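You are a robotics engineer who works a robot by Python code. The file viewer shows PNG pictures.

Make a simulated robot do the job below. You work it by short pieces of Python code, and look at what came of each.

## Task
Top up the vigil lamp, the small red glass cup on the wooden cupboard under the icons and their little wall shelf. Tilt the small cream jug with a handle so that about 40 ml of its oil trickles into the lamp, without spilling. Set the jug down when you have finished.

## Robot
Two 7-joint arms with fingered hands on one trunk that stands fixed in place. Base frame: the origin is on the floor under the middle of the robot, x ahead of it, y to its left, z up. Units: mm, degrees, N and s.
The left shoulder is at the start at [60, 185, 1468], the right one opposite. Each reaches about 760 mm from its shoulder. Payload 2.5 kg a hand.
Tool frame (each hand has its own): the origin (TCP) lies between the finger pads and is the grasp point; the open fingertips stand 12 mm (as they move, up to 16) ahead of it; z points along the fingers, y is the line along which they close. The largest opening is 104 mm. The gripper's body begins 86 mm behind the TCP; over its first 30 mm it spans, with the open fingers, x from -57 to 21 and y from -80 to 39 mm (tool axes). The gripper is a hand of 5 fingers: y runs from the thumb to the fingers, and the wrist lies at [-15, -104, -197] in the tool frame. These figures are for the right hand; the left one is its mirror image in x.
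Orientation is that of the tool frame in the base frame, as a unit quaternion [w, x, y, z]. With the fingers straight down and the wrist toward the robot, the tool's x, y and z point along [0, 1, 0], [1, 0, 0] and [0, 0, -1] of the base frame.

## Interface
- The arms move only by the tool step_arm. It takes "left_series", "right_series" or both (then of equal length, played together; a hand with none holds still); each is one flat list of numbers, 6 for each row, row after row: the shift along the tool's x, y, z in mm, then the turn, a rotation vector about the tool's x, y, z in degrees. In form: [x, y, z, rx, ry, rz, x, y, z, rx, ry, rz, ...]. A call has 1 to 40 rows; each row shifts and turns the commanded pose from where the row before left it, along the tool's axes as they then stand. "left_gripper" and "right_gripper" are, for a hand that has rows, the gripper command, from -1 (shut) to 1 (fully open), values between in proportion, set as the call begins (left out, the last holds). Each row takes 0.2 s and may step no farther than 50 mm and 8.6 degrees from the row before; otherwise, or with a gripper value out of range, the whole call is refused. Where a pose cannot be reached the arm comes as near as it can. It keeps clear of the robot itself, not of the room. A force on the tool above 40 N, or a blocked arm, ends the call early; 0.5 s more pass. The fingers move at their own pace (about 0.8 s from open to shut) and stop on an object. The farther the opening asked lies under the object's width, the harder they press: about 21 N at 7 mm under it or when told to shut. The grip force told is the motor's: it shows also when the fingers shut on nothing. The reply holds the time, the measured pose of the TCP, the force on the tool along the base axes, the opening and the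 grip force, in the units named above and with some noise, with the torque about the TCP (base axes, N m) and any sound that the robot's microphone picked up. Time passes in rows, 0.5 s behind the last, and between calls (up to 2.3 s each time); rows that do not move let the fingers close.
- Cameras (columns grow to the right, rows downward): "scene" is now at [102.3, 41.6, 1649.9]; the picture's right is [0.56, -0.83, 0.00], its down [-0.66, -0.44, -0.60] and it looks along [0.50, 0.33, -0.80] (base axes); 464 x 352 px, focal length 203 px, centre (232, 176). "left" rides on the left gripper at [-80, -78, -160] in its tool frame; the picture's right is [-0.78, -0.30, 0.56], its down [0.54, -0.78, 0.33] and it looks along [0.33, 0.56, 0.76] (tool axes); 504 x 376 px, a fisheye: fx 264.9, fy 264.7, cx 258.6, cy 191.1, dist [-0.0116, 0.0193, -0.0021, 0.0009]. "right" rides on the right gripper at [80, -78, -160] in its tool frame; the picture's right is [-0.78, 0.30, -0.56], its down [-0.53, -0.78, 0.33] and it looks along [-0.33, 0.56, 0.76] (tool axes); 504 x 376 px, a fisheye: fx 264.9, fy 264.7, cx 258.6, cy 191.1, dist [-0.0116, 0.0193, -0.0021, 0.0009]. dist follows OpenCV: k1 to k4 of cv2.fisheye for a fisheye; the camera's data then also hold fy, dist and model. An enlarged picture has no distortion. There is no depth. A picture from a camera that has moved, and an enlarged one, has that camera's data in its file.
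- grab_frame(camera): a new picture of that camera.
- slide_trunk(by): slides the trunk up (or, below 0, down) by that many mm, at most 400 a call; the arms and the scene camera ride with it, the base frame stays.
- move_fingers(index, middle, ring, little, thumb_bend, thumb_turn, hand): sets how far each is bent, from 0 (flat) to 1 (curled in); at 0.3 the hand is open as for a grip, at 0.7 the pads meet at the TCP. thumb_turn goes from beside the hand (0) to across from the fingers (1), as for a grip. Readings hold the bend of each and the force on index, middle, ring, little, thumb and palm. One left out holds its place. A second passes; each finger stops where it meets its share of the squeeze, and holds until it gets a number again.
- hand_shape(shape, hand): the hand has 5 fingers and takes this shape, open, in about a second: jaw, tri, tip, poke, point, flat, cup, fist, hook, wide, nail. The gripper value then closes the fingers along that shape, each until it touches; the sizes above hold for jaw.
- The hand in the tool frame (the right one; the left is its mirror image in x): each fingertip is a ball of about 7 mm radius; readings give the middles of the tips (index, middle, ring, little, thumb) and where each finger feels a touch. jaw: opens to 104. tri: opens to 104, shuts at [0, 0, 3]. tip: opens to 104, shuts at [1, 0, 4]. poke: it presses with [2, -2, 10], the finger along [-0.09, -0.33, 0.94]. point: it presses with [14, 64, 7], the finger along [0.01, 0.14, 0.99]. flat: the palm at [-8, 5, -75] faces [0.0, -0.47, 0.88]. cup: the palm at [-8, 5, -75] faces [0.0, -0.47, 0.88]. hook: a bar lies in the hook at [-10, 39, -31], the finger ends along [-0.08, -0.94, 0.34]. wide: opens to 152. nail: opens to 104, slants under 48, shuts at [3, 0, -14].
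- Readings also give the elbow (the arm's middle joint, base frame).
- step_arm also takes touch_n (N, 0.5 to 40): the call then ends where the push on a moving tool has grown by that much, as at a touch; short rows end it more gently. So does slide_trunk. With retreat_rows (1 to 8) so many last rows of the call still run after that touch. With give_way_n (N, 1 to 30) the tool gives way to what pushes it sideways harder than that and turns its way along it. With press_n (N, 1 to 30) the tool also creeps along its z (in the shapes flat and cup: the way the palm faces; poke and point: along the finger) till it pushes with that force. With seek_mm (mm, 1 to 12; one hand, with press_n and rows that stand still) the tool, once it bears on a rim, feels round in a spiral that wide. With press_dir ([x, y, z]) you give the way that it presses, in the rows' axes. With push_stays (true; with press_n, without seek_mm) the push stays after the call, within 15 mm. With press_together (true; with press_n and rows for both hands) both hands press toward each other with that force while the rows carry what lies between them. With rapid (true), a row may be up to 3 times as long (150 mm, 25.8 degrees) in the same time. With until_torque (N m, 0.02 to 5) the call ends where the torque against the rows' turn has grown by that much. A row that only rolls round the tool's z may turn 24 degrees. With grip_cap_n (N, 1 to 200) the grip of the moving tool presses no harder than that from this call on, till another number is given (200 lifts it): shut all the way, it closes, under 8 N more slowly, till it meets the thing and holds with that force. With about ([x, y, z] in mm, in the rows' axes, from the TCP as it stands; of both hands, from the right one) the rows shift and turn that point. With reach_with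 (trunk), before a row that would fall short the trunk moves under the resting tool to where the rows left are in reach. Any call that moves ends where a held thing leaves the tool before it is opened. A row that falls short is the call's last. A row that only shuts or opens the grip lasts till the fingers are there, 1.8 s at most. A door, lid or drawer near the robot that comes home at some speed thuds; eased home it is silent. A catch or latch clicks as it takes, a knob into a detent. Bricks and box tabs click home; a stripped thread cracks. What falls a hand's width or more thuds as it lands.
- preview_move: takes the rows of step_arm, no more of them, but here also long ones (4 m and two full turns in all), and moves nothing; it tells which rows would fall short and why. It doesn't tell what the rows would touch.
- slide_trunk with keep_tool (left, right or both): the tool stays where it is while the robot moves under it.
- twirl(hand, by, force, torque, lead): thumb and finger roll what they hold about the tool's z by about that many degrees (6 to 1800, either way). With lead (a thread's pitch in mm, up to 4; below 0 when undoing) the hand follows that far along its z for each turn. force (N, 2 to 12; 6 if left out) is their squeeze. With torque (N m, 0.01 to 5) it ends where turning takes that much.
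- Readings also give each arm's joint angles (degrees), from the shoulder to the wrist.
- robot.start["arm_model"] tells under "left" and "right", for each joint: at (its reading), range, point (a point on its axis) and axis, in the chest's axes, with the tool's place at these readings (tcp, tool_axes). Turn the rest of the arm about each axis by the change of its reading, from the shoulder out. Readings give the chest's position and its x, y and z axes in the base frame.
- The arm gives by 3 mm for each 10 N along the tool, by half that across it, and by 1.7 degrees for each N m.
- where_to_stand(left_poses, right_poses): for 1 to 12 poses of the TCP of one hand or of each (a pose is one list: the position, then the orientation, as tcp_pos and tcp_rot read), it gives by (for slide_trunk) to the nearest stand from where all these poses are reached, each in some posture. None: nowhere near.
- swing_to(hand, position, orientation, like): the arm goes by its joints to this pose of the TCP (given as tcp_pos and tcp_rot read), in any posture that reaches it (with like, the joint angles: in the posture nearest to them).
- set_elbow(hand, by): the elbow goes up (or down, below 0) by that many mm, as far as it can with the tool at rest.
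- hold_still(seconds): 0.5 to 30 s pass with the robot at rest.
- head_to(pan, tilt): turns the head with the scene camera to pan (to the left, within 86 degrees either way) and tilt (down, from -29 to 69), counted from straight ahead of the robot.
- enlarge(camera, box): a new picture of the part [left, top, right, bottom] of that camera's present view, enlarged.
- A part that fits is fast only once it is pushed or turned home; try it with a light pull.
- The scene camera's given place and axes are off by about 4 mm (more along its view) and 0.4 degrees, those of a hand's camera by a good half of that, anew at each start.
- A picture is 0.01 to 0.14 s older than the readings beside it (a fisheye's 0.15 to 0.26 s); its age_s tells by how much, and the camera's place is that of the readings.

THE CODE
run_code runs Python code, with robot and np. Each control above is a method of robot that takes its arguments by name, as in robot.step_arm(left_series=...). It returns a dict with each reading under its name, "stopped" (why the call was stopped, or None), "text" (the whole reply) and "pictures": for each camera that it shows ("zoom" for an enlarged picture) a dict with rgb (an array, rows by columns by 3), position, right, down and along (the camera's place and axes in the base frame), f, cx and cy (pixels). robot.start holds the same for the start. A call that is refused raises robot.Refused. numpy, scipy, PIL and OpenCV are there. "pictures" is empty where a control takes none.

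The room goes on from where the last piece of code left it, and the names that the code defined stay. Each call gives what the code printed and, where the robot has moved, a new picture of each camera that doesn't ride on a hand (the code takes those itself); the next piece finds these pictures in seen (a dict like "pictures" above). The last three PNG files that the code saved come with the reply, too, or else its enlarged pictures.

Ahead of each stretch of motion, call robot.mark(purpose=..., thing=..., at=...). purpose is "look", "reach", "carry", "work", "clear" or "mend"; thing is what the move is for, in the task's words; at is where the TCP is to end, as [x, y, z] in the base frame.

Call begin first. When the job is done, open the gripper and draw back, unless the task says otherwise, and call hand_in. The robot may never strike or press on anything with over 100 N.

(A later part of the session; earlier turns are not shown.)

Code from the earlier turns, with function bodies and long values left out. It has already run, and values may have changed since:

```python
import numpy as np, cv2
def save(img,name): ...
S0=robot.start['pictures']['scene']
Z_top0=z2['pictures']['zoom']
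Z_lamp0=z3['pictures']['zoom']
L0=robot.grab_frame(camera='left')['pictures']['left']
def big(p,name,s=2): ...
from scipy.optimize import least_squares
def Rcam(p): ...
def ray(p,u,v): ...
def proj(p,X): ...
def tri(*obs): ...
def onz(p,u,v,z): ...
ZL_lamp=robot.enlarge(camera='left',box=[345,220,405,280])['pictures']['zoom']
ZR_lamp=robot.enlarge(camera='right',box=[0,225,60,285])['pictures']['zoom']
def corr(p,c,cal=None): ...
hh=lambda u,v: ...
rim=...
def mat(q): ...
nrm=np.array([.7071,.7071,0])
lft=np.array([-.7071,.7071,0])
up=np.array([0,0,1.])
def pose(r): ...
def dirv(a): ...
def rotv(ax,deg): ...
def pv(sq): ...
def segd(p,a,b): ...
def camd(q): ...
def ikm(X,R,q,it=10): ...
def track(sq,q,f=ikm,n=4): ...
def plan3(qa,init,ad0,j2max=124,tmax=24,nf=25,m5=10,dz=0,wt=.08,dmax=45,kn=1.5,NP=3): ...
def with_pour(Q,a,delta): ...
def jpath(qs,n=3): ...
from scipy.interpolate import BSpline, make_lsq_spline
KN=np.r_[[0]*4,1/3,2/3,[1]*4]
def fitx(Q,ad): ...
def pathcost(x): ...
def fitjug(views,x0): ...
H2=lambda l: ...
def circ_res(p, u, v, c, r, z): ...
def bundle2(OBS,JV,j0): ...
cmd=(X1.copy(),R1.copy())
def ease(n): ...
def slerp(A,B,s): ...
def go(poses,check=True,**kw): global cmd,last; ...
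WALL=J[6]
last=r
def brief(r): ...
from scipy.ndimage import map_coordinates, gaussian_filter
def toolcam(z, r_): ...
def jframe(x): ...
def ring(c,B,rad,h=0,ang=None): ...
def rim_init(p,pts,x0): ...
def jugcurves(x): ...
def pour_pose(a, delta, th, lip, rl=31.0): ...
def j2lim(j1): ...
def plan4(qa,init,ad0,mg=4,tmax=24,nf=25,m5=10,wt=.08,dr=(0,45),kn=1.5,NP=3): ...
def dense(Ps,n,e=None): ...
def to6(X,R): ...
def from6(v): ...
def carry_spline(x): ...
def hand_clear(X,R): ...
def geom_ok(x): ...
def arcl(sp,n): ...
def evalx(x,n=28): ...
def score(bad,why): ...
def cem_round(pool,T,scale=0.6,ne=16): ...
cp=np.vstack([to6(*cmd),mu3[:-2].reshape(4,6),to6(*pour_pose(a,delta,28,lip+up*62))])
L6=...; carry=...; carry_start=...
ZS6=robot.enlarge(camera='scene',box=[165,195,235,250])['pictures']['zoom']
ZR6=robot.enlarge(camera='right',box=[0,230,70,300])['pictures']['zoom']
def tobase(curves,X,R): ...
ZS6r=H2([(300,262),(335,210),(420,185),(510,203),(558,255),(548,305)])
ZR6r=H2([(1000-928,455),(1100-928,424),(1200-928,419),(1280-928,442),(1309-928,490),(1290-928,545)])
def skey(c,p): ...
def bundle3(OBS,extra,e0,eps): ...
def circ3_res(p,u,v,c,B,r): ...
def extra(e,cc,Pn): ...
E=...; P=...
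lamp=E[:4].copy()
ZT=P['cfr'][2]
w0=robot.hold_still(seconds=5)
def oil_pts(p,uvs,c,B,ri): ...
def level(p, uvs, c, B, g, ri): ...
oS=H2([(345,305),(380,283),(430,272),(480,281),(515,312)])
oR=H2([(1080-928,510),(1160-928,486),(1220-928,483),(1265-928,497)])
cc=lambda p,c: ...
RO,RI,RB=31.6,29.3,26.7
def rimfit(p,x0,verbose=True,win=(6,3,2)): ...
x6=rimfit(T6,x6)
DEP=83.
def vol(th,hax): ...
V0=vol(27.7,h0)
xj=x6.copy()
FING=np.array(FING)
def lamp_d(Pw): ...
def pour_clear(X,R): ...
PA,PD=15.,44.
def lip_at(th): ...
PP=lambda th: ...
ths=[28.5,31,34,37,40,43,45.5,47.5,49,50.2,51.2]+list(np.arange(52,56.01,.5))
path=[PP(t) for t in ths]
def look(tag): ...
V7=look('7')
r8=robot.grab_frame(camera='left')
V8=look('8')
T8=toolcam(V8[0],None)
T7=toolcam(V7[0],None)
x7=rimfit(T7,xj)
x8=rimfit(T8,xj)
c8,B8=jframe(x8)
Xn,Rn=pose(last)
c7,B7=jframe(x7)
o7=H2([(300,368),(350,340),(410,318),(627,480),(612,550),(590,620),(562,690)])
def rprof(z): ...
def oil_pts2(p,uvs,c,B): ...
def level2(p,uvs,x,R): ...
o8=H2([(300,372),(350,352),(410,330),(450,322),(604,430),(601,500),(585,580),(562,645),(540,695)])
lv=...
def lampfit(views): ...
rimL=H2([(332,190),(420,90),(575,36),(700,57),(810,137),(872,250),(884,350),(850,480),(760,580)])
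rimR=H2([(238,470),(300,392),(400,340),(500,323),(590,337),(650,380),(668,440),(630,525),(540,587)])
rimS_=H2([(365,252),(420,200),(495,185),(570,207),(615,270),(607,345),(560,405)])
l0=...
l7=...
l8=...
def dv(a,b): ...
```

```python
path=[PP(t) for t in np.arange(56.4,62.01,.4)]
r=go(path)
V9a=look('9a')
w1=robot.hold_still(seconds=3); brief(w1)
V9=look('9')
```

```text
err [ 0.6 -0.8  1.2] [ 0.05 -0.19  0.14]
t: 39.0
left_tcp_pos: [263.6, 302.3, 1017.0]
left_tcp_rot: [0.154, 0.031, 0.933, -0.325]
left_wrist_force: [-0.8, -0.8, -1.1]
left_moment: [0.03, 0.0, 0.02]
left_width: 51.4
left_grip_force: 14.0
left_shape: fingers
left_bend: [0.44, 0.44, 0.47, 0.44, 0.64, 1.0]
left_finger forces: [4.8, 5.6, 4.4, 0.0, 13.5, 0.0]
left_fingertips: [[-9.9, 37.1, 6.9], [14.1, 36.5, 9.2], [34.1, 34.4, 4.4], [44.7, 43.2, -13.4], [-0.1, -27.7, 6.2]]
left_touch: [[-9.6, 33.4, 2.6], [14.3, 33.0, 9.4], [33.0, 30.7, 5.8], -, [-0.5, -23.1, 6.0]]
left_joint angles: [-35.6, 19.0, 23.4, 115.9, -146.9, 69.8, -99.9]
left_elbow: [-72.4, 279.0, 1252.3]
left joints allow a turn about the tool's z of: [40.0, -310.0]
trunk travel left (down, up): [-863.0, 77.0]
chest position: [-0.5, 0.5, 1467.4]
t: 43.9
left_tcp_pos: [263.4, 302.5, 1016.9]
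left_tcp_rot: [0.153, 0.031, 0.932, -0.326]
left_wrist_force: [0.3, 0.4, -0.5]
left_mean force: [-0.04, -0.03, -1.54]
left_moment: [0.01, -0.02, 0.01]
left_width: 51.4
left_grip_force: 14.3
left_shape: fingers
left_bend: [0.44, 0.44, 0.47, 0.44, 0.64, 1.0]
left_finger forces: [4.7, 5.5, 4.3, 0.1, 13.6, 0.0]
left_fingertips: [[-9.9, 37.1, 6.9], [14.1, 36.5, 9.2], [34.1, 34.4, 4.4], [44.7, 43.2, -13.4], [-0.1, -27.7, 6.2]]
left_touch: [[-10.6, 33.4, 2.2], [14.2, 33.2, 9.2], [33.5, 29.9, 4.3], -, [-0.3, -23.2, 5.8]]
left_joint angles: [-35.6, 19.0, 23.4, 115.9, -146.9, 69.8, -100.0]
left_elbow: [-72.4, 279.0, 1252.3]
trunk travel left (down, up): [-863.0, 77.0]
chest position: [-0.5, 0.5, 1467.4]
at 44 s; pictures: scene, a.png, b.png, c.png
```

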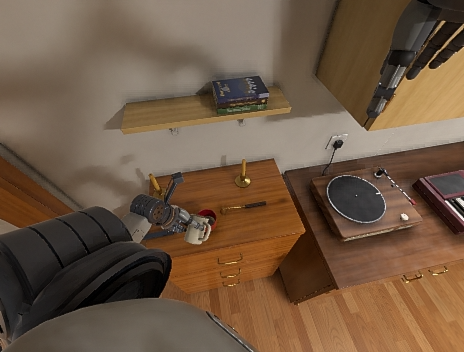

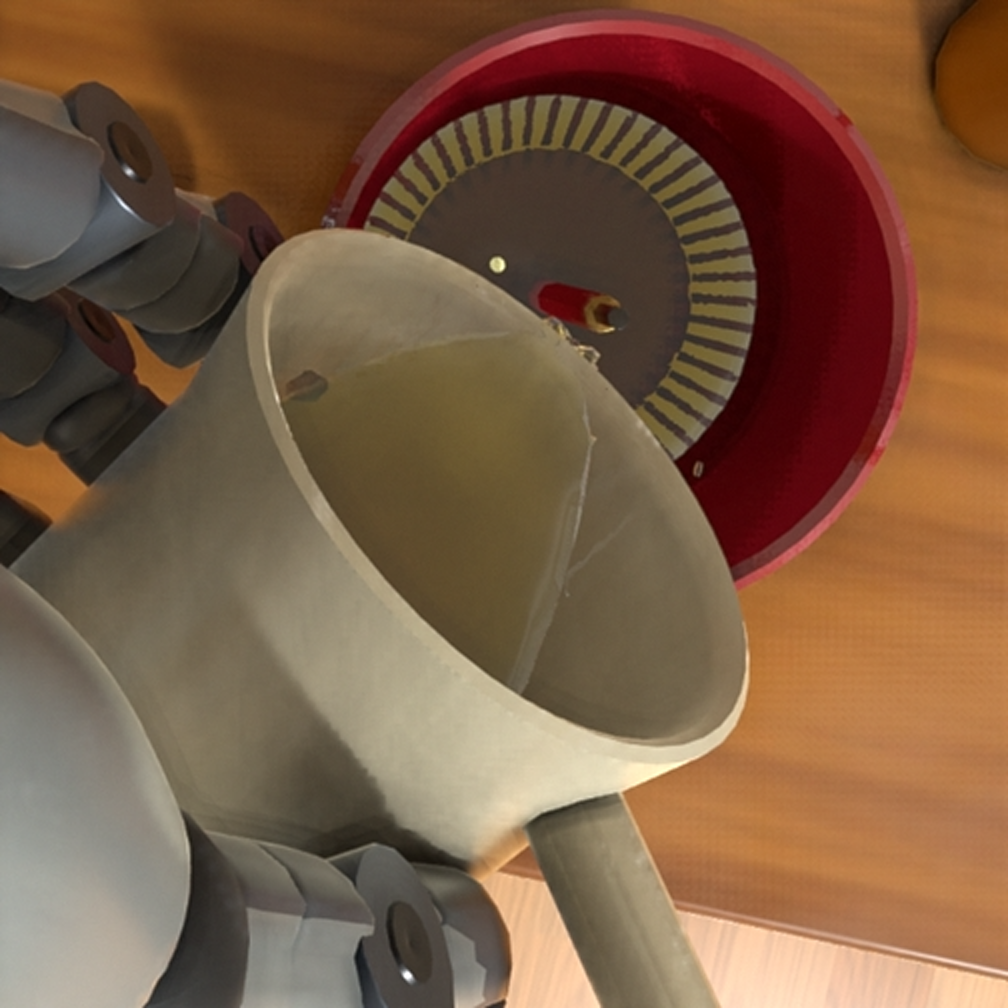

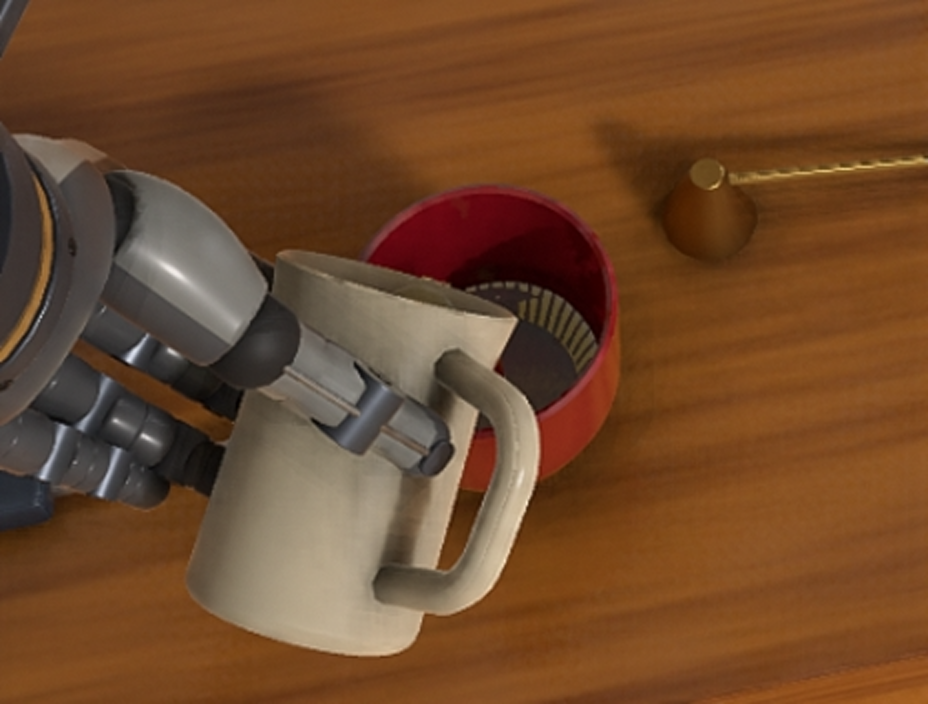

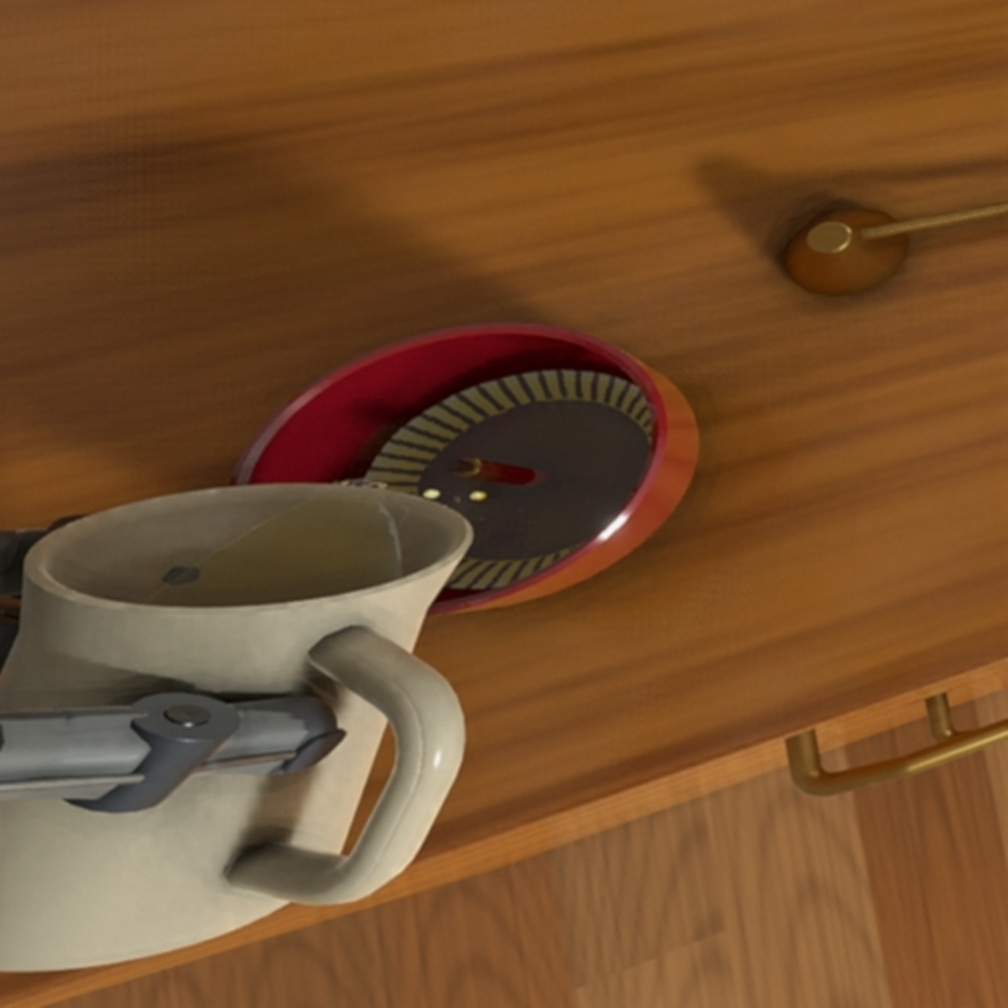

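```python
Xn,Rn=pose(w1); T9=toolcam(V9[0],None); x9=rimfit(T9,x8)
o9=H2([(335,374),(390,356),(440,343),(500,334),(587,410),(586,480),(572,545),(552,610),(524,680)])
lv,th=level2(T9,o9,x9,Rn); print(lv.round(1),round(th,2),'lip',round(-RI*np.tan(np.radians(th)),1),'poured',round(V0-vol(th,np.median(lv)),1))
rimL9=H2([(352,160),(440,65),(520,22),(600,9),(720,30),(840,107),(903,215),(916,320),(885,445),(800,553)])
l9=lampfit([('left',V9[0],rimL9,H2([(365,222),(410,152),(475,110),(555,94),(640,112),(715,175),(755,270),(745,370),(690,448)])),('right',V9[2],rimR,H2([(365,475),(410,418),(480,383),(550,370),(615,376),(460,589),(500,588)])),('scene',V9[1],rimS_,H2([(470,286),(510,281),(555,293),(585,322),(596,345)]))])
print('lamp: from 8',dv(l8,l9),'from 7',dv(l7,l8)+dv(l8,l9))
print(w0['right_mean force'],w1['right_mean force'])
```

```text
rim [-27.76   7.79   1.62  -1.97  -2.84] rms 0.05
[-55.2 -54.3 -55.1 -54.8 -54.5 -54.  -53.6 -54.5 -54.7] 61.62 lip -54.2 poured 35.7
oil z, r [919.15  30.7 ] [0.9  0.16] offsets [-1.1 -2.6 -0.3  0.5  0.4  0.4] rms 1.12
lamp: from 8 26.847289795145763 from 7 37.25848960775981
[-0.01, 0.07, 0.01] [-0.02, 0.08, 0.1]
at 44 s; pictures: none, as the robot has not moved
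```

```python
def edge_pts(p,cen,rad,z,angs,win=5,sign=1):
    img=gaussian_filter(p['rgb'].astype(float),(0.7,0.7,0)); f=img[:,:,1]-0.25*img[:,:,0]
    a=np.radians(angs); Pw=np.c_[cen[0]+rad*np.cos(a),cen[1]+rad*np.sin(a),np.full(len(a),z)]; uv=proj(p,Pw)
    t=proj(p,np.c_[cen[0]+rad*np.cos(a+.01),cen[1]+rad*np.sin(a+.01),np.full(len(a),z)])-uv; t/=np.linalg.norm(t,axis=1)[:,None]
    n=np.c_[t[:,1],-t[:,0]]; n*=np.sign(((uv-proj(p,[cen[0],cen[1],z]))*n).sum(1))[:,None]; out=[]
    for i in range(len(a)):
        s=np.arange(-win,win+.01,.1); pts=uv[i]+s[:,None]*n[i]; v=map_coordinates(f,[pts[:,1],pts[:,0]],order=3,mode='nearest'); g=sign*np.gradient(v); k=g.argmax()
        if 2<k<len(s)-3: out.append(pts[k])
    return np.array(out)
def span(p,pts,z,cen):
    A=np.array([onz(p,*uv,z)[:2]-cen for uv in pts]); return np.unwrap(np.arctan2(A[:,1],A[:,0]))*180/np.pi
def segs(p,pts,z,cen,maxgap=62):
    A=span(p,pts,z,cen); out=[]
    for a_,b_ in zip(A[:-1],A[1:]):
        if abs(b_-a_)<maxgap: out+=list(np.arange(min(a_,b_),max(a_,b_),2.))
    return np.array(out)
def fitc(p,pts,z,x0):
    return least_squares(lambda x:[circ_res(p,*uv,x[:2],x[2],z) for uv in pts],x0,loss='soft_l1',f_scale=.15).x
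oil0L=[(207,245),(222,212),(260,197),(300,210),(325,255),(310,295),(270,307),(228,288),(207,245)]
SETS={'0':[('left',ZL_lamp,rim[0][1][:5]+[],oil0L),('right',ZR_lamp,rim[1][1][:5],[(235,276),(218,255),(240,222),(280,203),(315,202)])],
'7':[('left',V7[0],rimL,H2([(385,228),(430,198),(490,186),(560,202),(615,250),(645,315),(645,375)])),('right',V7[2],rimR[:5],H2([(412,472),(455,430),(510,405),(570,396),(625,405),(520,567),(470,566)])),('scene',V7[1],rimS_[:5],H2([(520,321),(555,334),(580,362)]))],
'8':[('left',V8[0],rimL,H2([(385,228),(430,192),(500,174),(570,190),(630,240),(660,310),(660,385)])),('right',V8[2],rimR[:5],H2([(405,480),(440,432),(500,400),(570,388),(630,400),(520,574),(470,573)])),('scene',V8[1],rimS_[:5],H2([(518,311),(555,325),(583,360)]))],
'9':[('left',V9[0],rimL9,H2([(365,222),(410,152),(475,110),(555,94),(640,112),(715,175),(755,270),(745,370),(690,448)])),('right',V9[2],rimR[:5],H2([(365,475),(410,418),(480,383),(550,370),(615,376),(500,588),(460,589)])),('scene',V9[1],rimS_[:5],H2([(470,286),(510,281),(555,293),(585,322),(596,345)]))]}
zg={'0':901,'7':904,'8':908,'9':918}; rg={'0':23,'7':24.9,'8':26,'9':30.7}; ED={}
for k,views in SETS.items():
    for c,z_,rp,op in views:
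        p=corr(z_,c); xr=fitc(p,rp,lamp[2],[*lamp[:2],lamp[3]]); re_=edge_pts(p,xr[:2],xr[2],lamp[2],segs(p,rp,lamp[2],xr[:2]),win=2.5,sign=1)
        xo=least_squares(lambda x:[circ_res(p,*uv,x[:2],x[2],zg[k]) for uv in op]+[.3*(x[2]-rg[k])],[*lamp[:2],rg[k]]).x
        oe=edge_pts(p,xo[:2],xo[2],zg[k],segs(p,op,zg[k],xo[:2]),win=3,sign=-1); ED[k,c]=(p,re_,oe)
        print(k,c,len(re_),len(oe),'rim',fitc(p,re_,lamp[2],xr).round(2),'oil',fitc(p,oe,zg[k],xo).round(2))
ims=[]
for key in (('0','left'),('8','left'),('9','left'),('9','right')):
    p,re_,oe=ED[key]; im=p['rgb'].copy()
    for u,v in np.vstack([re_,oe]): im[int(round(v)),int(round(u))]=(0,255,255)
    ims.append(im)
save(np.vstack([np.hstack(ims[:2]),np.hstack(ims[2:])]),'a.png')
```

```text
0 left 58 175 rim [317.02 308.67  37.45] oil [317.26 308.05  23.08]
0 right 60 63 rim [314.97 307.35  39.24] oil [316.84 304.15  24.22]
7 left 81 75 rim [317.14 307.97  38.21] oil [315.51 307.9   25.33]
7 right 48 71 rim [314.33 308.51  38.73] oil [315.77 310.    24.6 ]
7 scene 42 28 rim [315.16 307.56  39.08] oil [315.59 308.08  26.49]
8 left 90 79 rim [316.48 307.96  38.33] oil [316.4  307.89  26.2 ]
8 right 53 72 rim [314.7  308.88  38.31] oil [316.21 309.94  26.  ]
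8 scene 40 30 rim [315.57 307.8   38.68] oil [318.61 309.47  24.63]
9 left 91 106 rim [315.13 305.44  38.49] oil [314.83 305.47  30.95]
9 right 51 65 rim [314.07 308.05  39.24] oil [316.18 309.85  30.49]
9 scene 41 47 rim [315.76 307.72  38.62] oil [318.06 309.43  29.74]
at 44 s; pictures: a.png
```

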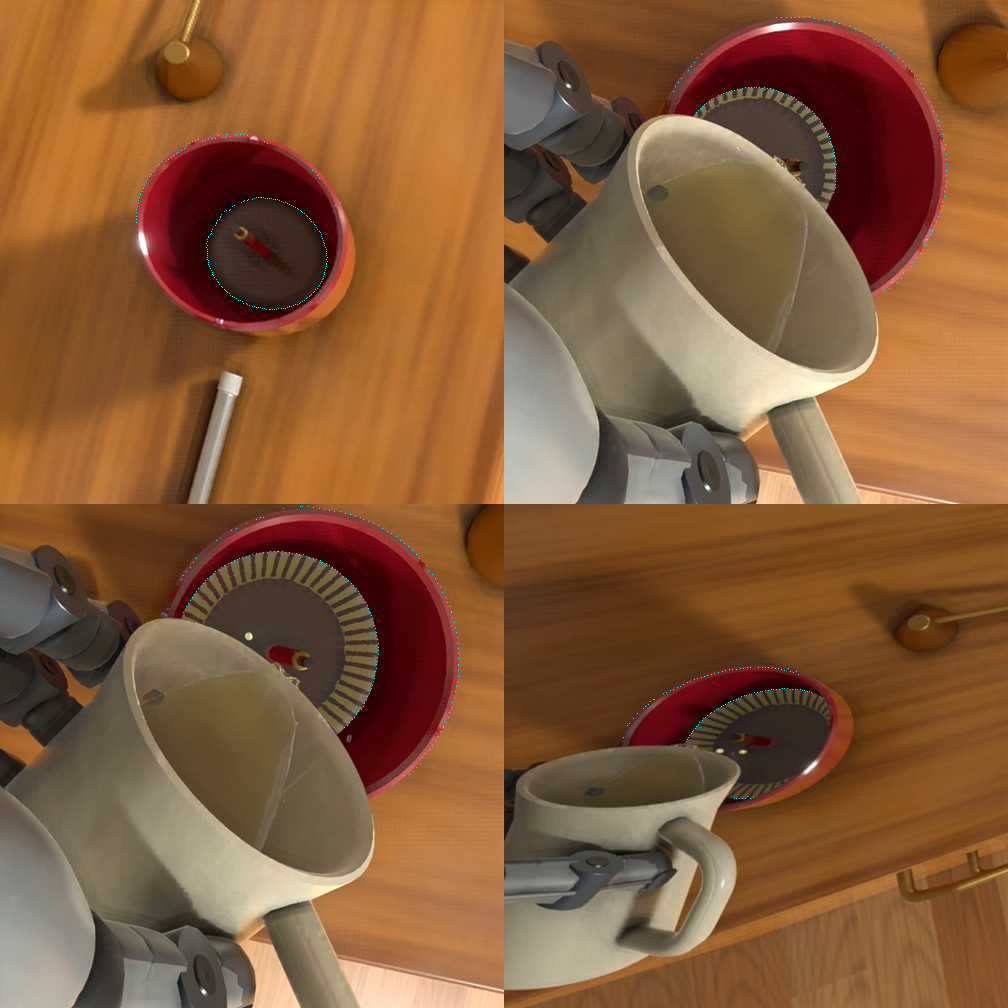

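```python
S0c=corr(S0,'scene'); L0c=corr(L0,'left'); Zt=corr(Z_top0,'scene')
nl=lambda X:np.round([X@nrm,X@lft,X[2]-ZT],0)
lt_tip=tri((corr(Z_lamp0,'scene'),121,232),(corr(ZL_lamp,'left'),232,375))[0]; print('lighter tip',nl(lt_tip))
lt_end=tri((Zt,33,255),(L0c,*hh(701,663)),(corr(L6,'left'),*hh(122,356)))[0]; print('lighter end',nl(lt_end))
lt_mid=onz(Zt,126,238,lt_end[2]); print('lighter mid',nl(lt_mid))
sn_end=onz(Zt,395,155,ZT+8); print('snuffer',nl(P['snuf']),nl(sn_end),'candles',nl(P['candL']),nl(P['candR']),'lamp',nl(lamp[:3]))
print('corners',nl(P['cfr']),nl(P['cbr']),nl(onz(corr(L6,'left'),*hh(298,97),ZT)),nl(onz(L0c,*hh(766,675),ZT)))
xj=x9.copy(); cJ,BJ=jframe(xj); cJ=cJ+np.array([-.3,-.4,-.5]); axis_t=BJ[:,2].copy(); JH=86.5
def lin(a,b,n): return [np.array(a,float)+(np.array(b,float)-np.array(a,float))*s for s in np.linspace(0,1,n)]
HS=[(p,9) for p in FING]+[(p,9) for p in lin((0,-43,4),(0,-52,-17),3)]+[(p,13) for p in lin((0,-52,-25),(0,-56,-50),3)]+[(p,24) for p in lin((0,-48,-70),(0,-50,-100),3)]
HS+=[(np.array([x,y,z],float),14) for x in (-8,18,44) for y,z in ((35,-80),(15,-95),(-10,-105),(-35,-105),(-62,-105))]+[(p,45) for p in lin((15,-55,-135),(15,-104,-197),4)]
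HSP=np.array([h_[0] for h_ in HS]); HSR=np.array([h_[1] for h_ in HS],float)
hd=np.radians(-75)
JSP=np.array([cJ+BJ@[0,0,-z] for z in (15,35,57)]+[cJ+BJ@[np.cos(hd)*a_,np.sin(hd)*a_,b_-86] for a_,b_ in ((45,74),(61,68),(63,50),(58,32),(42,25))]); JSR=np.array([33,31,30,6,6,6,6,6.])
cL=np.r_[P['candL'][:2],ZT]; cR=np.r_[P['candR'][:2],ZT]; sn=np.r_[P['snuf'][:2],ZT]
def capd(Pw,a,b,r):
    t=np.clip((Pw-a)@(b-a)/((b-a)@(b-a)),0,1); return np.linalg.norm(Pw-a-t[:,None]*(b-a),axis=1)-r
def cyld(Pw,c,r,h_):
    dr=np.linalg.norm(Pw[:,:2]-c[:2],axis=1)-r; dz_=Pw[:,2]-ZT-h_; return np.where((dr>0)&(dz_>0),np.hypot(dr,dz_),np.maximum(dr,dz_))
def obst(Pw,rad):
    D=dict(lamp=cyld(Pw,lamp,38,69),cL=np.minimum(cyld(Pw,cL,16,155),cyld(Pw,cL,44,12)),cR=np.minimum(cyld(Pw,cR,16,155),cyld(Pw,cR,44,12)),
      snuf=np.minimum(cyld(Pw,sn,15,32),capd(Pw,P['snuf'],sn_end,8)),light=np.minimum(capd(Pw,lt_tip,lt_mid-[0,0,8],6),capd(Pw,lt_mid-[0,0,8],lt_end-[0,0,8],16)),wall=WALL-Pw@nrm)
    return {k:(v-rad).min() for k,v in D.items()}
def place_pose(x,y,az,h_=0):
    R=rotv(up,az)@BJ.T; return np.array([x,y,ZT+JH+h_])-R@cJ,R
cands=[]
for n_ in range(400,680,10):
  for l_ in range(-300,150,10):
    xy=n_*nrm+l_*lft
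    for az in range(-60,46,10):
        X,R=place_pose(xy[0],xy[1],az)
        d=[obst(X+JSP@R.T,JSR),obst(X+HSP@R.T,HSR),obst(X-30*dirv(az)+8*up+HSP@R.T,HSR)]
        m=min((v,k) for dd in d for k,v in dd.items())
        if m[0]>14: cands.append((az,n_,l_,round(m[0]),m[1]))
for az in range(-60,46,10):
    c_=[c for c in cands if c[0]==az]; c_.sort(key=lambda c:-min(c[3],35)+np.hypot(c[1]-442,c[2])/25); print(c_[:4])
```

```text
lighter tip [442.  47.   5.]
lighter end [435. 238.  27.]
lighter mid [433. 122.  27.]
snuffer [492. -76.  30.] [ 492. -257.    8.] candles [622. 176. 146.] [ 623. -186.  146.] lamp [442.  -6.  69.]
corners [ 348. -371.    0.] [ 732. -371.   -0.] [726. 228.   0.] [346. 223.   0.]
[(-60, 590, -100, 21, 'cR'), (-60, 560, -40, 17, 'snuf'), (-60, 510, 60, 15, 'light'), (-60, 560, -30, 16, 'lamp')]
[(-50, 600, -80, 32, 'snuf'), (-50, 610, -80, 32, 'cL'), (-50, 600, -70, 30, 'snuf'), (-50, 580, -20, 28, 'cL')]
[(-40, 620, -70, 35, 'light'), (-40, 620, -80, 35, 'cR'), (-40, 630, -60, 37, 'cL'), (-40, 630, -70, 41, 'light')]
[(-30, 400, -210, 35, 'lamp'), (-30, 400, -220, 43, 'snuf'), (-30, 400, -230, 43, 'snuf'), (-30, 400, -240, 43, 'snuf')]
[(-20, 410, -200, 37, 'lamp'), (-20, 400, -200, 42, 'lamp'), (-20, 410, -210, 43, 'snuf'), (-20, 400, -210, 50, 'lamp')]
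[(-10, 400, -180, 39, 'lamp'), (-10, 420, -190, 35, 'snuf'), (-10, 410, -190, 41, 'lamp'), (-10, 400, -190, 47, 'lamp')]
[(0, 410, -160, 35, 'lamp'), (0, 400, -160, 41, 'lamp'), (0, 410, -170, 41, 'lamp'), (0, 400, -170, 49, 'lamp')]
[(10, 400, -140, 37, 'lamp'), (10, 410, -150, 39, 'lamp'), (10, 400, -150, 45, 'lamp'), (10, 410, -160, 44, 'snuf')]
[(20, 400, -130, 37, 'lamp'), (20, 410, -140, 39, 'lamp'), (20, 400, -140, 45, 'lamp'), (20, 410, -150, 44, 'snuf')]
[(30, 400, -120, 38, 'lamp'), (30, 410, -130, 40, 'lamp'), (30, 400, -130, 46, 'lamp'), (30, 410, -140, 44, 'snuf')]
[(40, 400, -110, 35, 'lamp'), (40, 410, -120, 38, 'lamp'), (40, 400, -120, 43, 'lamp'), (40, 410, -130, 44, 'snuf')]
at 44 s; pictures: none, as the robot has not moved
```

```python
ql=np.array(w1['left_joint angles']); ch=np.array(w1['chest position'])
print(to6(*cmd).round(1),to6(*PP(62)).round(1))
back=[PP(t) for t in (63,56,48,40)]+[pour_pose(PA,PD,28,lip_at(27)+[0,0,0])]
for n_,l_,az in [(410,-200,-20),(415,-190,-10),(410,-170,0),(415,-160,10),(405,-230,-30),(620,-70,-40),(600,-80,-50),(580,-20,-50)]:
    xy=n_*nrm+l_*lft; pl=[place_pose(xy[0],xy[1],az,h_) for h_ in (100,40,0)]
    X,R=pl[-1]; sq=[cmd]+back+pl+[(X-30*dirv(az)+5*up,R),(X-50*dirv(az)+140*up,R)]
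    tr=track(sq,ql,n=5); print((n_,l_,az),xy[:2].round(0),pv(sq),tr[7][0].round(0),round(tr[7][1]))
rev=[cmd]+back+carry[::-1][1:]+[carry_start]; print('shelf',pv(rev))
```

```text
[ 263.   303.1 1015.8  -28.8   59.5   16.4] [ 262.7  302.6 1015.9  -29.    59.9   16. ]
(410, -200, -20) [431. 148.] ([6, 7, 8, 9, 10], "row 6: the arm would meet the robot's body; short by 150.0 mm and 20.0 degrees") [  -7.  -12.    6.   48. -160.  -43. -124.] 0
(415, -190, -10) [428. 159.] ([6, 7, 8, 9, 10], "row 6: the arm would meet the robot's body; short by 161.0 mm and 25.0 degrees") [  -4.  -12.   -1.   43. -141.  -52. -135.] 0
(410, -170, 0) [410. 170.] ([6, 7, 8, 9, 10], "row 6: the arm would meet the robot's body; short by 156.0 mm and 32.0 degrees") [  -2.  -14.   -3.   39. -131.  -62. -139.] 0
(415, -160, 10) [407. 180.] ([6, 7, 8, 9, 10], "row 6: the arm would meet the robot's body; short by 159.0 mm and 41.0 degrees") [   6.  -16.   -4.   27. -121.  -73. -139.] 0
(405, -230, -30) [449. 124.] ([6, 7, 8, 9], "row 6: the arm would meet the robot's body; short by 134.0 mm and 15.0 degrees") [  -4.   -5.   -6.   46. -157.  -40. -122.] 0
(620, -70, -40) [488. 389.] ([7, 8, 9], 'row 7: the arm is stretched; short by 8.0 mm and 0.0 degrees') [  19.   32.  -50.   16. -145.  -50.  -75.] 37
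(600, -80, -50) [481. 368.] ([7, 8, 9, 10], 'row 7: the arm is stretched; short by 20.0 mm and 0.0 degrees') [  19.   34.  -53.   17. -153.  -54.  -70.] 43
(580, -20, -50) [424. 396.] ([7, 8, 9, 10], 'row 7: the arm is stretched; short by 15.0 mm and 0.0 degrees') [  17.   32.  -47.    4. -160.  -67.  -66.] 41
shelf (None, 'every row is in reach')
at 48 s; pictures: scene
```

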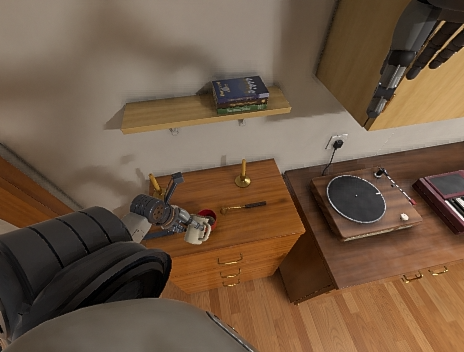

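```python
for t in (61.62,62.3,62.6,62.9): print(t,round(V0-vol(t,-RI*np.tan(np.radians(t))-.3),1))
# keep the pour's own reference for the hand, so the commanded pose stays continuous
Xc_,Rc_=cmd; cx,Bx=jframe(x6); cx=cx+mat(w0['left_tcp_rot']).T@(E[4:7]-(np.array(w0['left_tcp_pos'])+mat(w0['left_tcp_rot'])@cx))*.5
cJ_new,BJ_new=cJ.copy(),BJ.copy(); cJ,BJ=cx,Bx
print('continuity',np.linalg.norm(PP(62)[0]-cmd[0]).round(2))
path=[PP(t) for t in (62.3,62.6,62.9,63.05)]+[PP(63.05)]*18+[PP(t) for t in (62,59.5,56,52,48,44,40,36.5,33,30.5,28.7,28)]
robot.mark(purpose='work',thing='oil from the jug into the vigil lamp',at=[float(v) for v in path[-1][0]])
r=go(path)
cJ,BJ=cJ_new,BJ_new
V10=look('10')
```

```text
61.62 35.7
62.3 38.3
62.6 39.4
62.9 40.5
continuity 0.0
err [ 1.2 -1.8  0.2] [ 0.01  0.05 -0.05]
t: 55.1
left_tcp_pos: [258.2, 292.8, 1046.3]
left_tcp_rot: [0.406, 0.134, 0.874, -0.232]
left_wrist_force: [0.1, -1.0, -1.5]
left_moment: [0.03, -0.03, 0.01]
left_width: 51.4
left_grip_force: 14.7
left_shape: fingers
left_bend: [0.44, 0.44, 0.47, 0.44, 0.64, 1.0]
left_finger forces: [4.7, 5.4, 4.3, 0.0, 13.6, 0.0]
left_fingertips: [[-9.9, 37.1, 6.9], [14.1, 36.5, 9.2], [34.1, 34.4, 4.4], [44.7, 43.2, -13.4], [-0.1, -27.7, 6.2]]
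left_touch: [[-10.6, 32.8, 2.0], [14.4, 32.5, 9.2], [32.8, 30.4, 5.1], -, [0.3, -25.1, 5.6]]
left_joint angles: [-54.8, 10.9, 19.8, 115.8, -137.6, 15.5, -118.5]
left_elbow: [-146.7, 242.0, 1300.3]
left joints allow a turn about the tool's z of: [120.0, -280.0]
trunk travel left (down, up): [-863.0, 77.0]
chest position: [-0.6, 0.4, 1467.4]
at 55 s; pictures: scene, a.png, b.png, c.png
```

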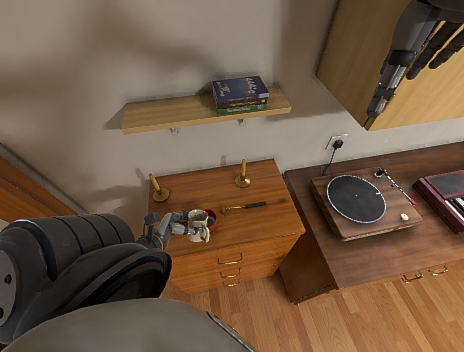

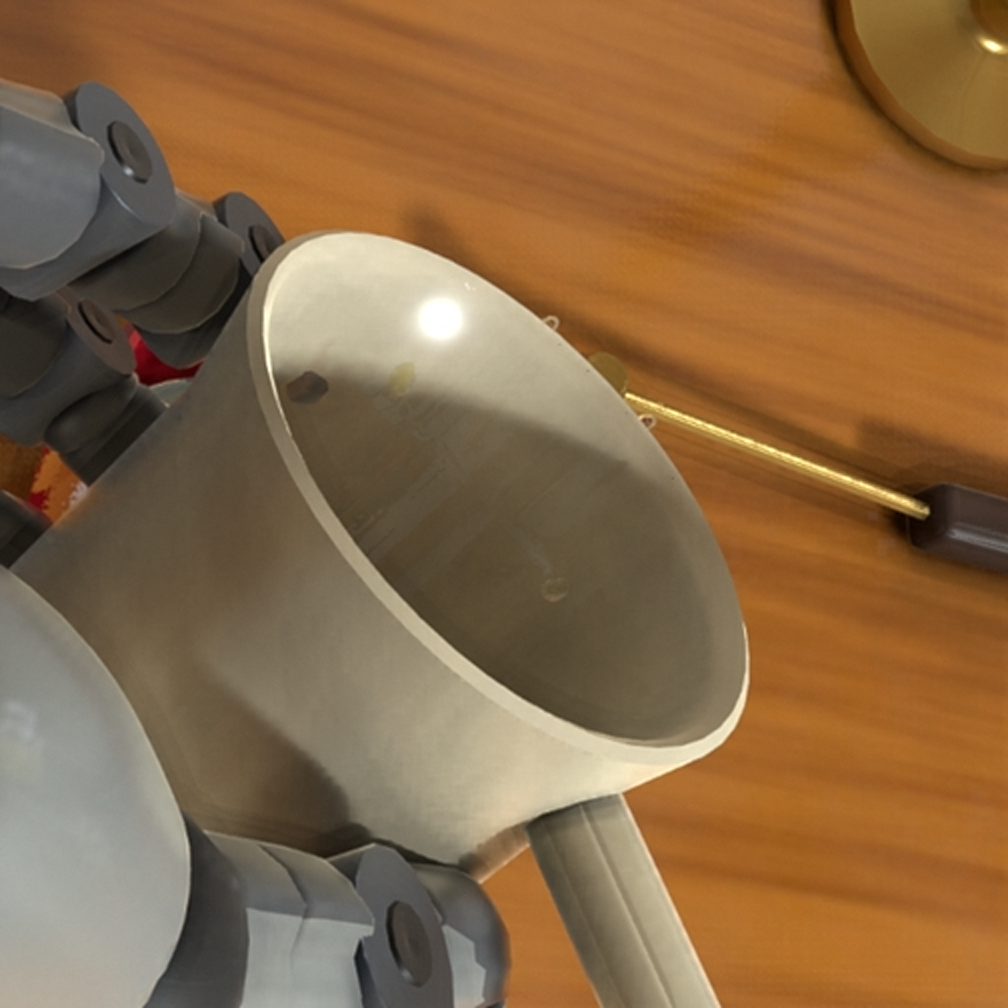

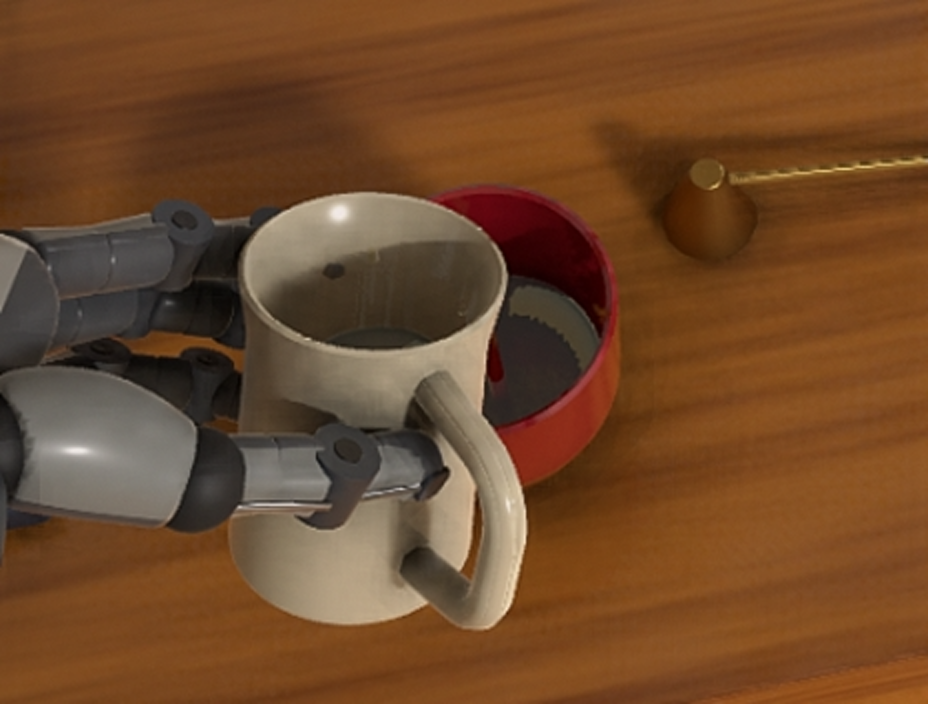

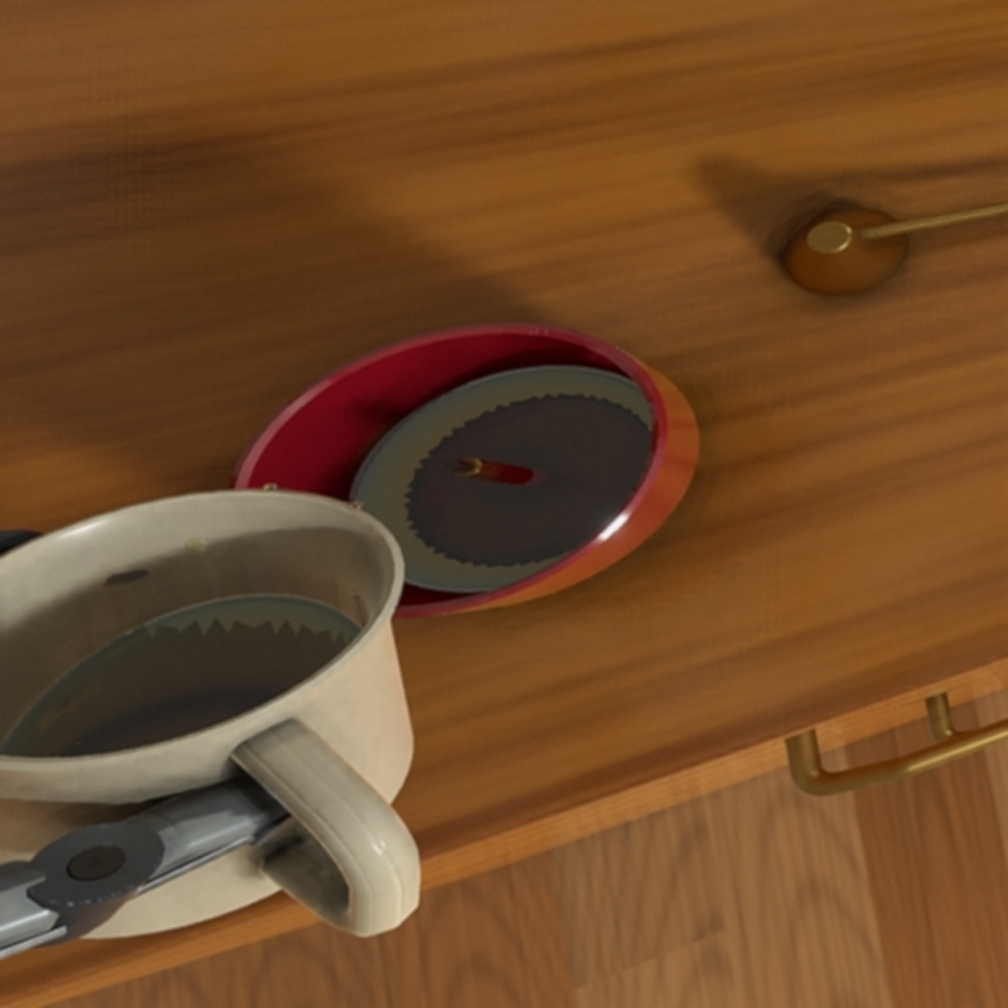

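```python
w2=robot.hold_still(seconds=4); print(w2['left_mean force'],w0['left_mean force'],w2['right_mean force'],w2['t'])
Xn,Rn=pose(w2); T10=toolcam(V10[0],None); x10=rimfit(T10,x9); c10,B10=jframe(x10)
Bw=Rn@B10; cw=Xn+Rn@c10; print('tilt',np.degrees(np.arccos(Bw[2,2])).round(2))
def level_far(p,rimpts,oilpts,cw,Bw):
    Rc=Rcam(p); s=least_squares(lambda x:[circ3_res(p,*uv,cw+Rc[:,:2]@x,Bw,RO) for uv in rimpts],[0,0]); c=cw+Rc[:,:2]@s.x
    return level(p,oilpts,c,Bw,up,RB).round(1),s.x.round(1)
print('now scene',level_far(corr(V10[1],'scene'),H2([(238,265),(272,215),(360,191),(450,208),(505,255),(500,298)]),H2([(345,333),(375,327),(410,334)]),cw,Bw))
print('now right',level_far(corr(V10[2],'right'),H2([(20,550),(110,510),(230,490),(340,502),(400,550),(400,600)]),H2([(60,680),(140,622),(230,595),(300,595),(345,615)]),cw,Bw))
c6,B6=jframe(x6); X6,R6_=pose(w0)
print('before scene',level_far(corr(ZS6,'scene'),ZS6r,oS,X6+R6_@c6,R6_@B6))
print('before right',level_far(corr(ZR6,'right'),ZR6r,oR,X6+R6_@c6,R6_@B6))
for nm,V,pts in (('9',V9,None),('10',V10,H2([(355,490),(400,420),(475,381),(550,365),(615,372),(490,593),(440,591)]))):
    p=corr(V[2],'right')
    if pts is None: oe=ED['9','right'][2]
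    else:
        xo=fitc(p,pts,919.5,[316,310,31.3]); oe=edge_pts(p,xo[:2],xo[2],919.5,segs(p,pts,919.5,xo[:2]),win=3,sign=-1)
    s=least_squares(lambda x:[circ_res(p,*uv,np.array([316.15,309.9]),x[1],x[0]) for uv in oe],[918,30.5],loss='soft_l1',f_scale=.15); print(nm,s.x.round(2))
```

```text
[0.01, 0.05, -1.5] [0.24, -0.04, -1.99] [-0.02, -0.08, 0.04] 59.1
rim [-27.78   7.54   1.53  -2.07  -2.81] rms 0.05
tilt 27.87
now scene (array([-52.2, -52.1, -52.8]), array([-0.7,  0.2]))
now right (array([-51.2, -49.2, -50.1, -51. , -54.3]), array([-1. ,  1.2]))
before scene (array([-31.3, -34.2, -36.5, -37.2, -37.9]), array([0.2, 0.8]))
before right (array([-39.1, -38.8, -36.9, -34. ]), array([0.2, 0.9]))
9 [917.82  30.5 ]
10 [920.18  31.47]
at 59 s; pictures: scene
```

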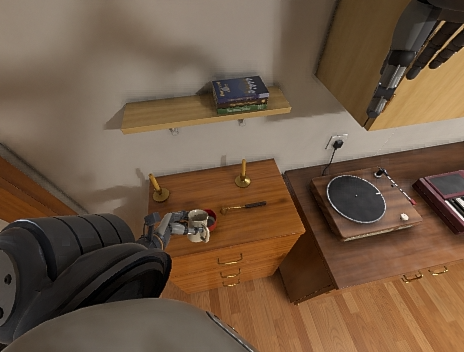

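```python
xj=x10.copy(); cJ,BJ=jframe(xj); cJ=cJ+np.array([-.3,-.4,-.5]); axis_t=BJ[:,2].copy()
zs=P['sfr'][2]; jc0=E[10:12].copy(); ql=np.array(w2['left_joint angles']); ch=np.array(w2['chest position'])
def shelf_pose(h_,az=30,out=22):
    R=rotv(up,az)@BJ.T; return np.array([*(jc0-out*nrm[:2]),zs+JH+h_])-R@cJ,R
Xs,Rs=shelf_pose(0); print(Xs.round(1),to6(*shelf_pose(14)).round(1))
tail=[shelf_pose(-4),(Xs-45*dirv(30)+6*up,Rs),(Xs-100*dirv(45)-20*lft+45*up,Rs)]
def ret_path(scale,n):
    cp2=cp[::-1].copy(); cp2[0]=to6(*cmd); cp2[-1]=to6(*shelf_pose(12))
    cp2[-2,:2]=cp2[-2,:2]*.6+cp2[-1,:2]*.4; cp2[2:5,2]=cp2[2:5,2]-scale*np.array([20,50,0]); cp2[1,4:]*=.8
    return arcl(BSpline(KN,cp2,3),n)
for scale in (0,0.5,1):
    print(scale,'zmax',max(p[0][2] for p in ret_path(scale,28)).round(0),'clr',[round(hand_clear(*p)) for p in ret_path(scale,28)[10:]])
    for n in range(25,32): print('  ',n,pv([cmd]+ret_path(scale,n)+tail))
```

```text
[ 434.6  508.  1340.2] [ 434.6  508.  1354.2   30.     0.     0. ]
0 zmax 1429.0 clr [48, 36, 39, 51, 49, 50, 55, 60, 58, 53, 49, 45, 41, 38, 32, 20, 13, 10]
   25 (None, 'every row is in reach')
   26 (None, 'every row is in reach')
   27 (None, 'every row is in reach')
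   28 (None, 'every row is in reach')
   29 (None, 'every row is in reach')
   30 (None, 'every row is in reach')
   31 (None, 'every row is in reach')
0.5 zmax 1414.0 clr [42, 33, 28, 38, 43, 42, 45, 50, 55, 53, 49, 45, 41, 38, 31, 19, 13, 10]
   25 (None, 'every row is in reach')
   26 (None, 'every row is in reach')
   27 (None, 'every row is in reach')
   28 (None, 'every row is in reach')
   29 (None, 'every row is in reach')
   30 (None, 'every row is in reach')
   31 (None, 'every row is in reach')
1 zmax 1401.0 clr [38, 29, 18, 24, 29, 36, 38, 42, 47, 51, 49, 45, 41, 38, 29, 19, 13, 10]
   25 (None, 'every row is in reach')
   26 (None, 'every row is in reach')
   27 (None, 'every row is in reach')
   28 (None, 'every row is in reach')
   29 (None, 'every row is in reach')
   30 (None, 'every row is in reach')
   31 (None, 'every row is in reach')
at 59 s; pictures: scene
```

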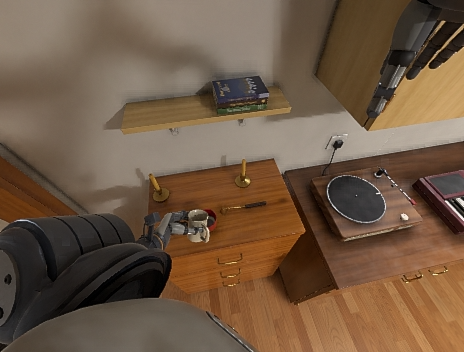

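```python
def ret2(n,azs,tl,z3=1385,xy=((275,305),(330,370),(365,425),(415,488))):
    v0=to6(*cmd); v1=to6(*shelf_pose(12))
    cp2=np.array([v0,[*xy[0],1150,azs[0],*tl[0]],[*xy[1],1290,azs[1],*tl[1]],[*xy[2],z3,azs[2],*tl[2]],[*xy[3],z3-5,azs[3],*tl[3]],v1])
    return arcl(BSpline(KN,cp2,3),n)
Z=[(8,2),(0,0),(0,0),(0,0)]; T1=[(14,6),(10,8),(12,8),(3,4)]
for nm,azs,tl,xy in (('A',(-29,-20,10,30),Z,((275,305),(330,370),(365,425),(415,488))),('B',(-29,-30,0,30),Z,((285,305),(350,350),(410,395),(430,480))),('C',(-20,10,30,30),Z,((285,305),(350,350),(390,410),(425,485))),('D',(-29,-35,-5,30),T1,((285,305),(350,350),(420,390),(435,480)))):
    pth=ret2(28,azs,tl,xy=xy); print(nm,'clr',min(round(hand_clear(*p)) for p in pth[:-5]),'len',round(sum(np.linalg.norm(a[0]-b[0]) for a,b in zip(pth[:-1],pth[1:]))))
    for n in (26,28,30): print('  ',n,pv([cmd]+ret2(n,azs,tl,xy=xy)+tail))
```

```text
A clr 33 len 478
   26 ([13, 14, 15, 16, 17, 18, 19, 20, 21, 22, 23, 24, 25, 26, 27, 28, 29], 'row 13: joint 4 at its end (1 is at the shoulder); short by 8.0 mm and 1.0 degrees')
   28 ([14, 15, 16, 17, 18, 19, 20, 21, 22, 23, 24, 25, 26, 27, 28, 29, 30, 31], 'row 14: joint 4 at its end (1 is at the shoulder); short by 9.0 mm and 1.0 degrees')
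   30 ([15, 16, 17, 18, 19, 20, 21, 22, 23, 24, 25, 26, 27, 28, 29, 30, 31, 32, 33], 'row 15: joint 4 at its end (1 is at the shoulder); short by 8.0 mm and 1.0 degrees')
B clr 30 len 487
   26 ([14, 15, 16, 17, 18, 19, 20, 21, 22, 23, 24, 25, 26, 27, 28, 29], 'row 14: joint 4 at its end (1 is at the shoulder); short by 10.0 mm and 2.0 degrees')
   28 ([15, 16, 17, 18, 19, 20, 21, 22, 23, 24, 25, 26, 27, 28, 29, 30, 31], 'row 15: joint 4 at its end (1 is at the shoulder); short by 7.0 mm and 1.0 degrees')
   30 ([16, 17, 18, 19, 20, 21, 22, 23, 24, 25, 26, 27, 28, 29, 30, 31, 32, 33], 'row 16: joint 4 at its end (1 is at the shoulder); short by 5.0 mm and 1.0 degrees')
C clr 31 len 482
   26 ([7, 8, 9, 10, 11, 12, 13, 14, 15, 16, 17, 18, 19, 20, 21, 22, 23, 24, 25, 26, 27, 28, 29], "row 7: the arm would meet the robot's body; short by 8.0 mm and 1.0 degrees")
   28 ([8, 9, 10, 11, 12, 13, 14, 15, 16, 17, 18, 19, 20, 21, 22, 23, 24, 25, 26, 27, 28, 29, 30, 31], "row 8: the arm would meet the robot's body; short by 15.0 mm and 3.0 degrees")
   30 ([8, 9, 10, 11, 12, 13, 14, 15, 16, 17, 18, 19, 20, 21, 22, 23, 24, 25, 26, 27, 28, 29, 30, 31, 32, 33], "row 8: the arm would meet the robot's body; short by 6.0 mm and 1.0 degrees")
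D clr 32 len 490
   26 ([22], 'row 22: joint 1, 5 at its end (1 is at the shoulder); short by 9.0 mm and 3.0 degrees')
   28 ([24], 'row 24: joint 1, 5 at its end (1 is at the shoulder); short by 14.0 mm and 5.0 degrees')
   30 ([26], 'row 26: joint 1, 5 at its end (1 is at the shoulder); short by 14.0 mm and 4.0 degrees')
at 59 s; pictures: scene
```

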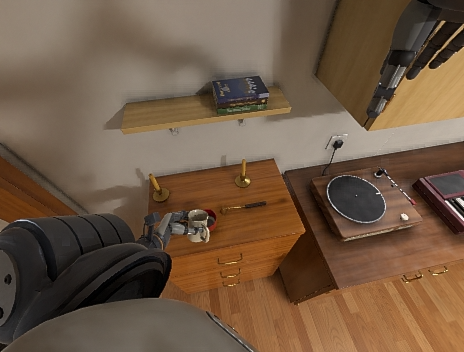

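```python
pth=ret_path(0.5,29)
print('max tilt',max(np.hypot(*to6(*p)[4:]) for p in pth).round(1))
robot.mark(purpose='carry',thing='small cream jug',at=[float(v) for v in Xs])
r=go(pth)
L11=robot.grab_frame(camera='left')['pictures']['left']; big(L11,'a.png')
ZL11=robot.enlarge(camera='left',box=[225,150,355,280])['pictures']['zoom']; x11=rimfit(toolcam(ZL11,None),x10)
Zl_end=robot.enlarge(camera='scene',box=[165,190,250,254])['pictures']['zoom']; big(Zl_end,'b.png')
Zr_end=robot.enlarge(camera='right',box=[0,225,60,285])['pictures']['zoom']; big(Zr_end,'c.png')
```

```text
max tilt 26.9
err [ 1.5 -1.9 -0.6] [ 0.08  0.49 -0.21]
t: 65.4
left_tcp_pos: [436.1, 506.1, 1351.6]
left_tcp_rot: [0.576, -0.193, 0.776, 0.17]
left_wrist_force: [0.9, 0.4, -1.9]
left_moment: [0.0, 0.02, 0.01]
left_width: 51.4
left_grip_force: 13.9
left_shape: fingers
left_bend: [0.44, 0.44, 0.48, 0.44, 0.64, 1.0]
left_finger forces: [4.8, 5.2, 4.3, 0.0, 13.9, 0.1]
left_fingertips: [[-9.9, 37.1, 6.9], [14.1, 36.5, 9.2], [34.1, 34.4, 4.4], [44.7, 43.2, -13.4], [-0.1, -27.7, 6.2]]
left_touch: [[-10.2, 32.9, 2.7], [14.2, 33.2, 9.1], [33.1, 29.6, 5.9], -, [0.2, -22.9, 5.8]]
left_joint angles: [-41.8, 108.2, 15.1, 118.9, -162.8, 97.9, 22.1]
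left_elbow: [134.5, 440.2, 1521.6]
left joints allow a turn about the tool's z of: [40.0, -290.0]
trunk travel left (down, up): [-863.0, 77.0]
chest position: [-0.5, 0.6, 1467.3]
rim [-27.54   7.46   0.84  -2.36  -3.22] rms 0.04
at 65 s; pictures: scene, a.png, b.png, c.png
```

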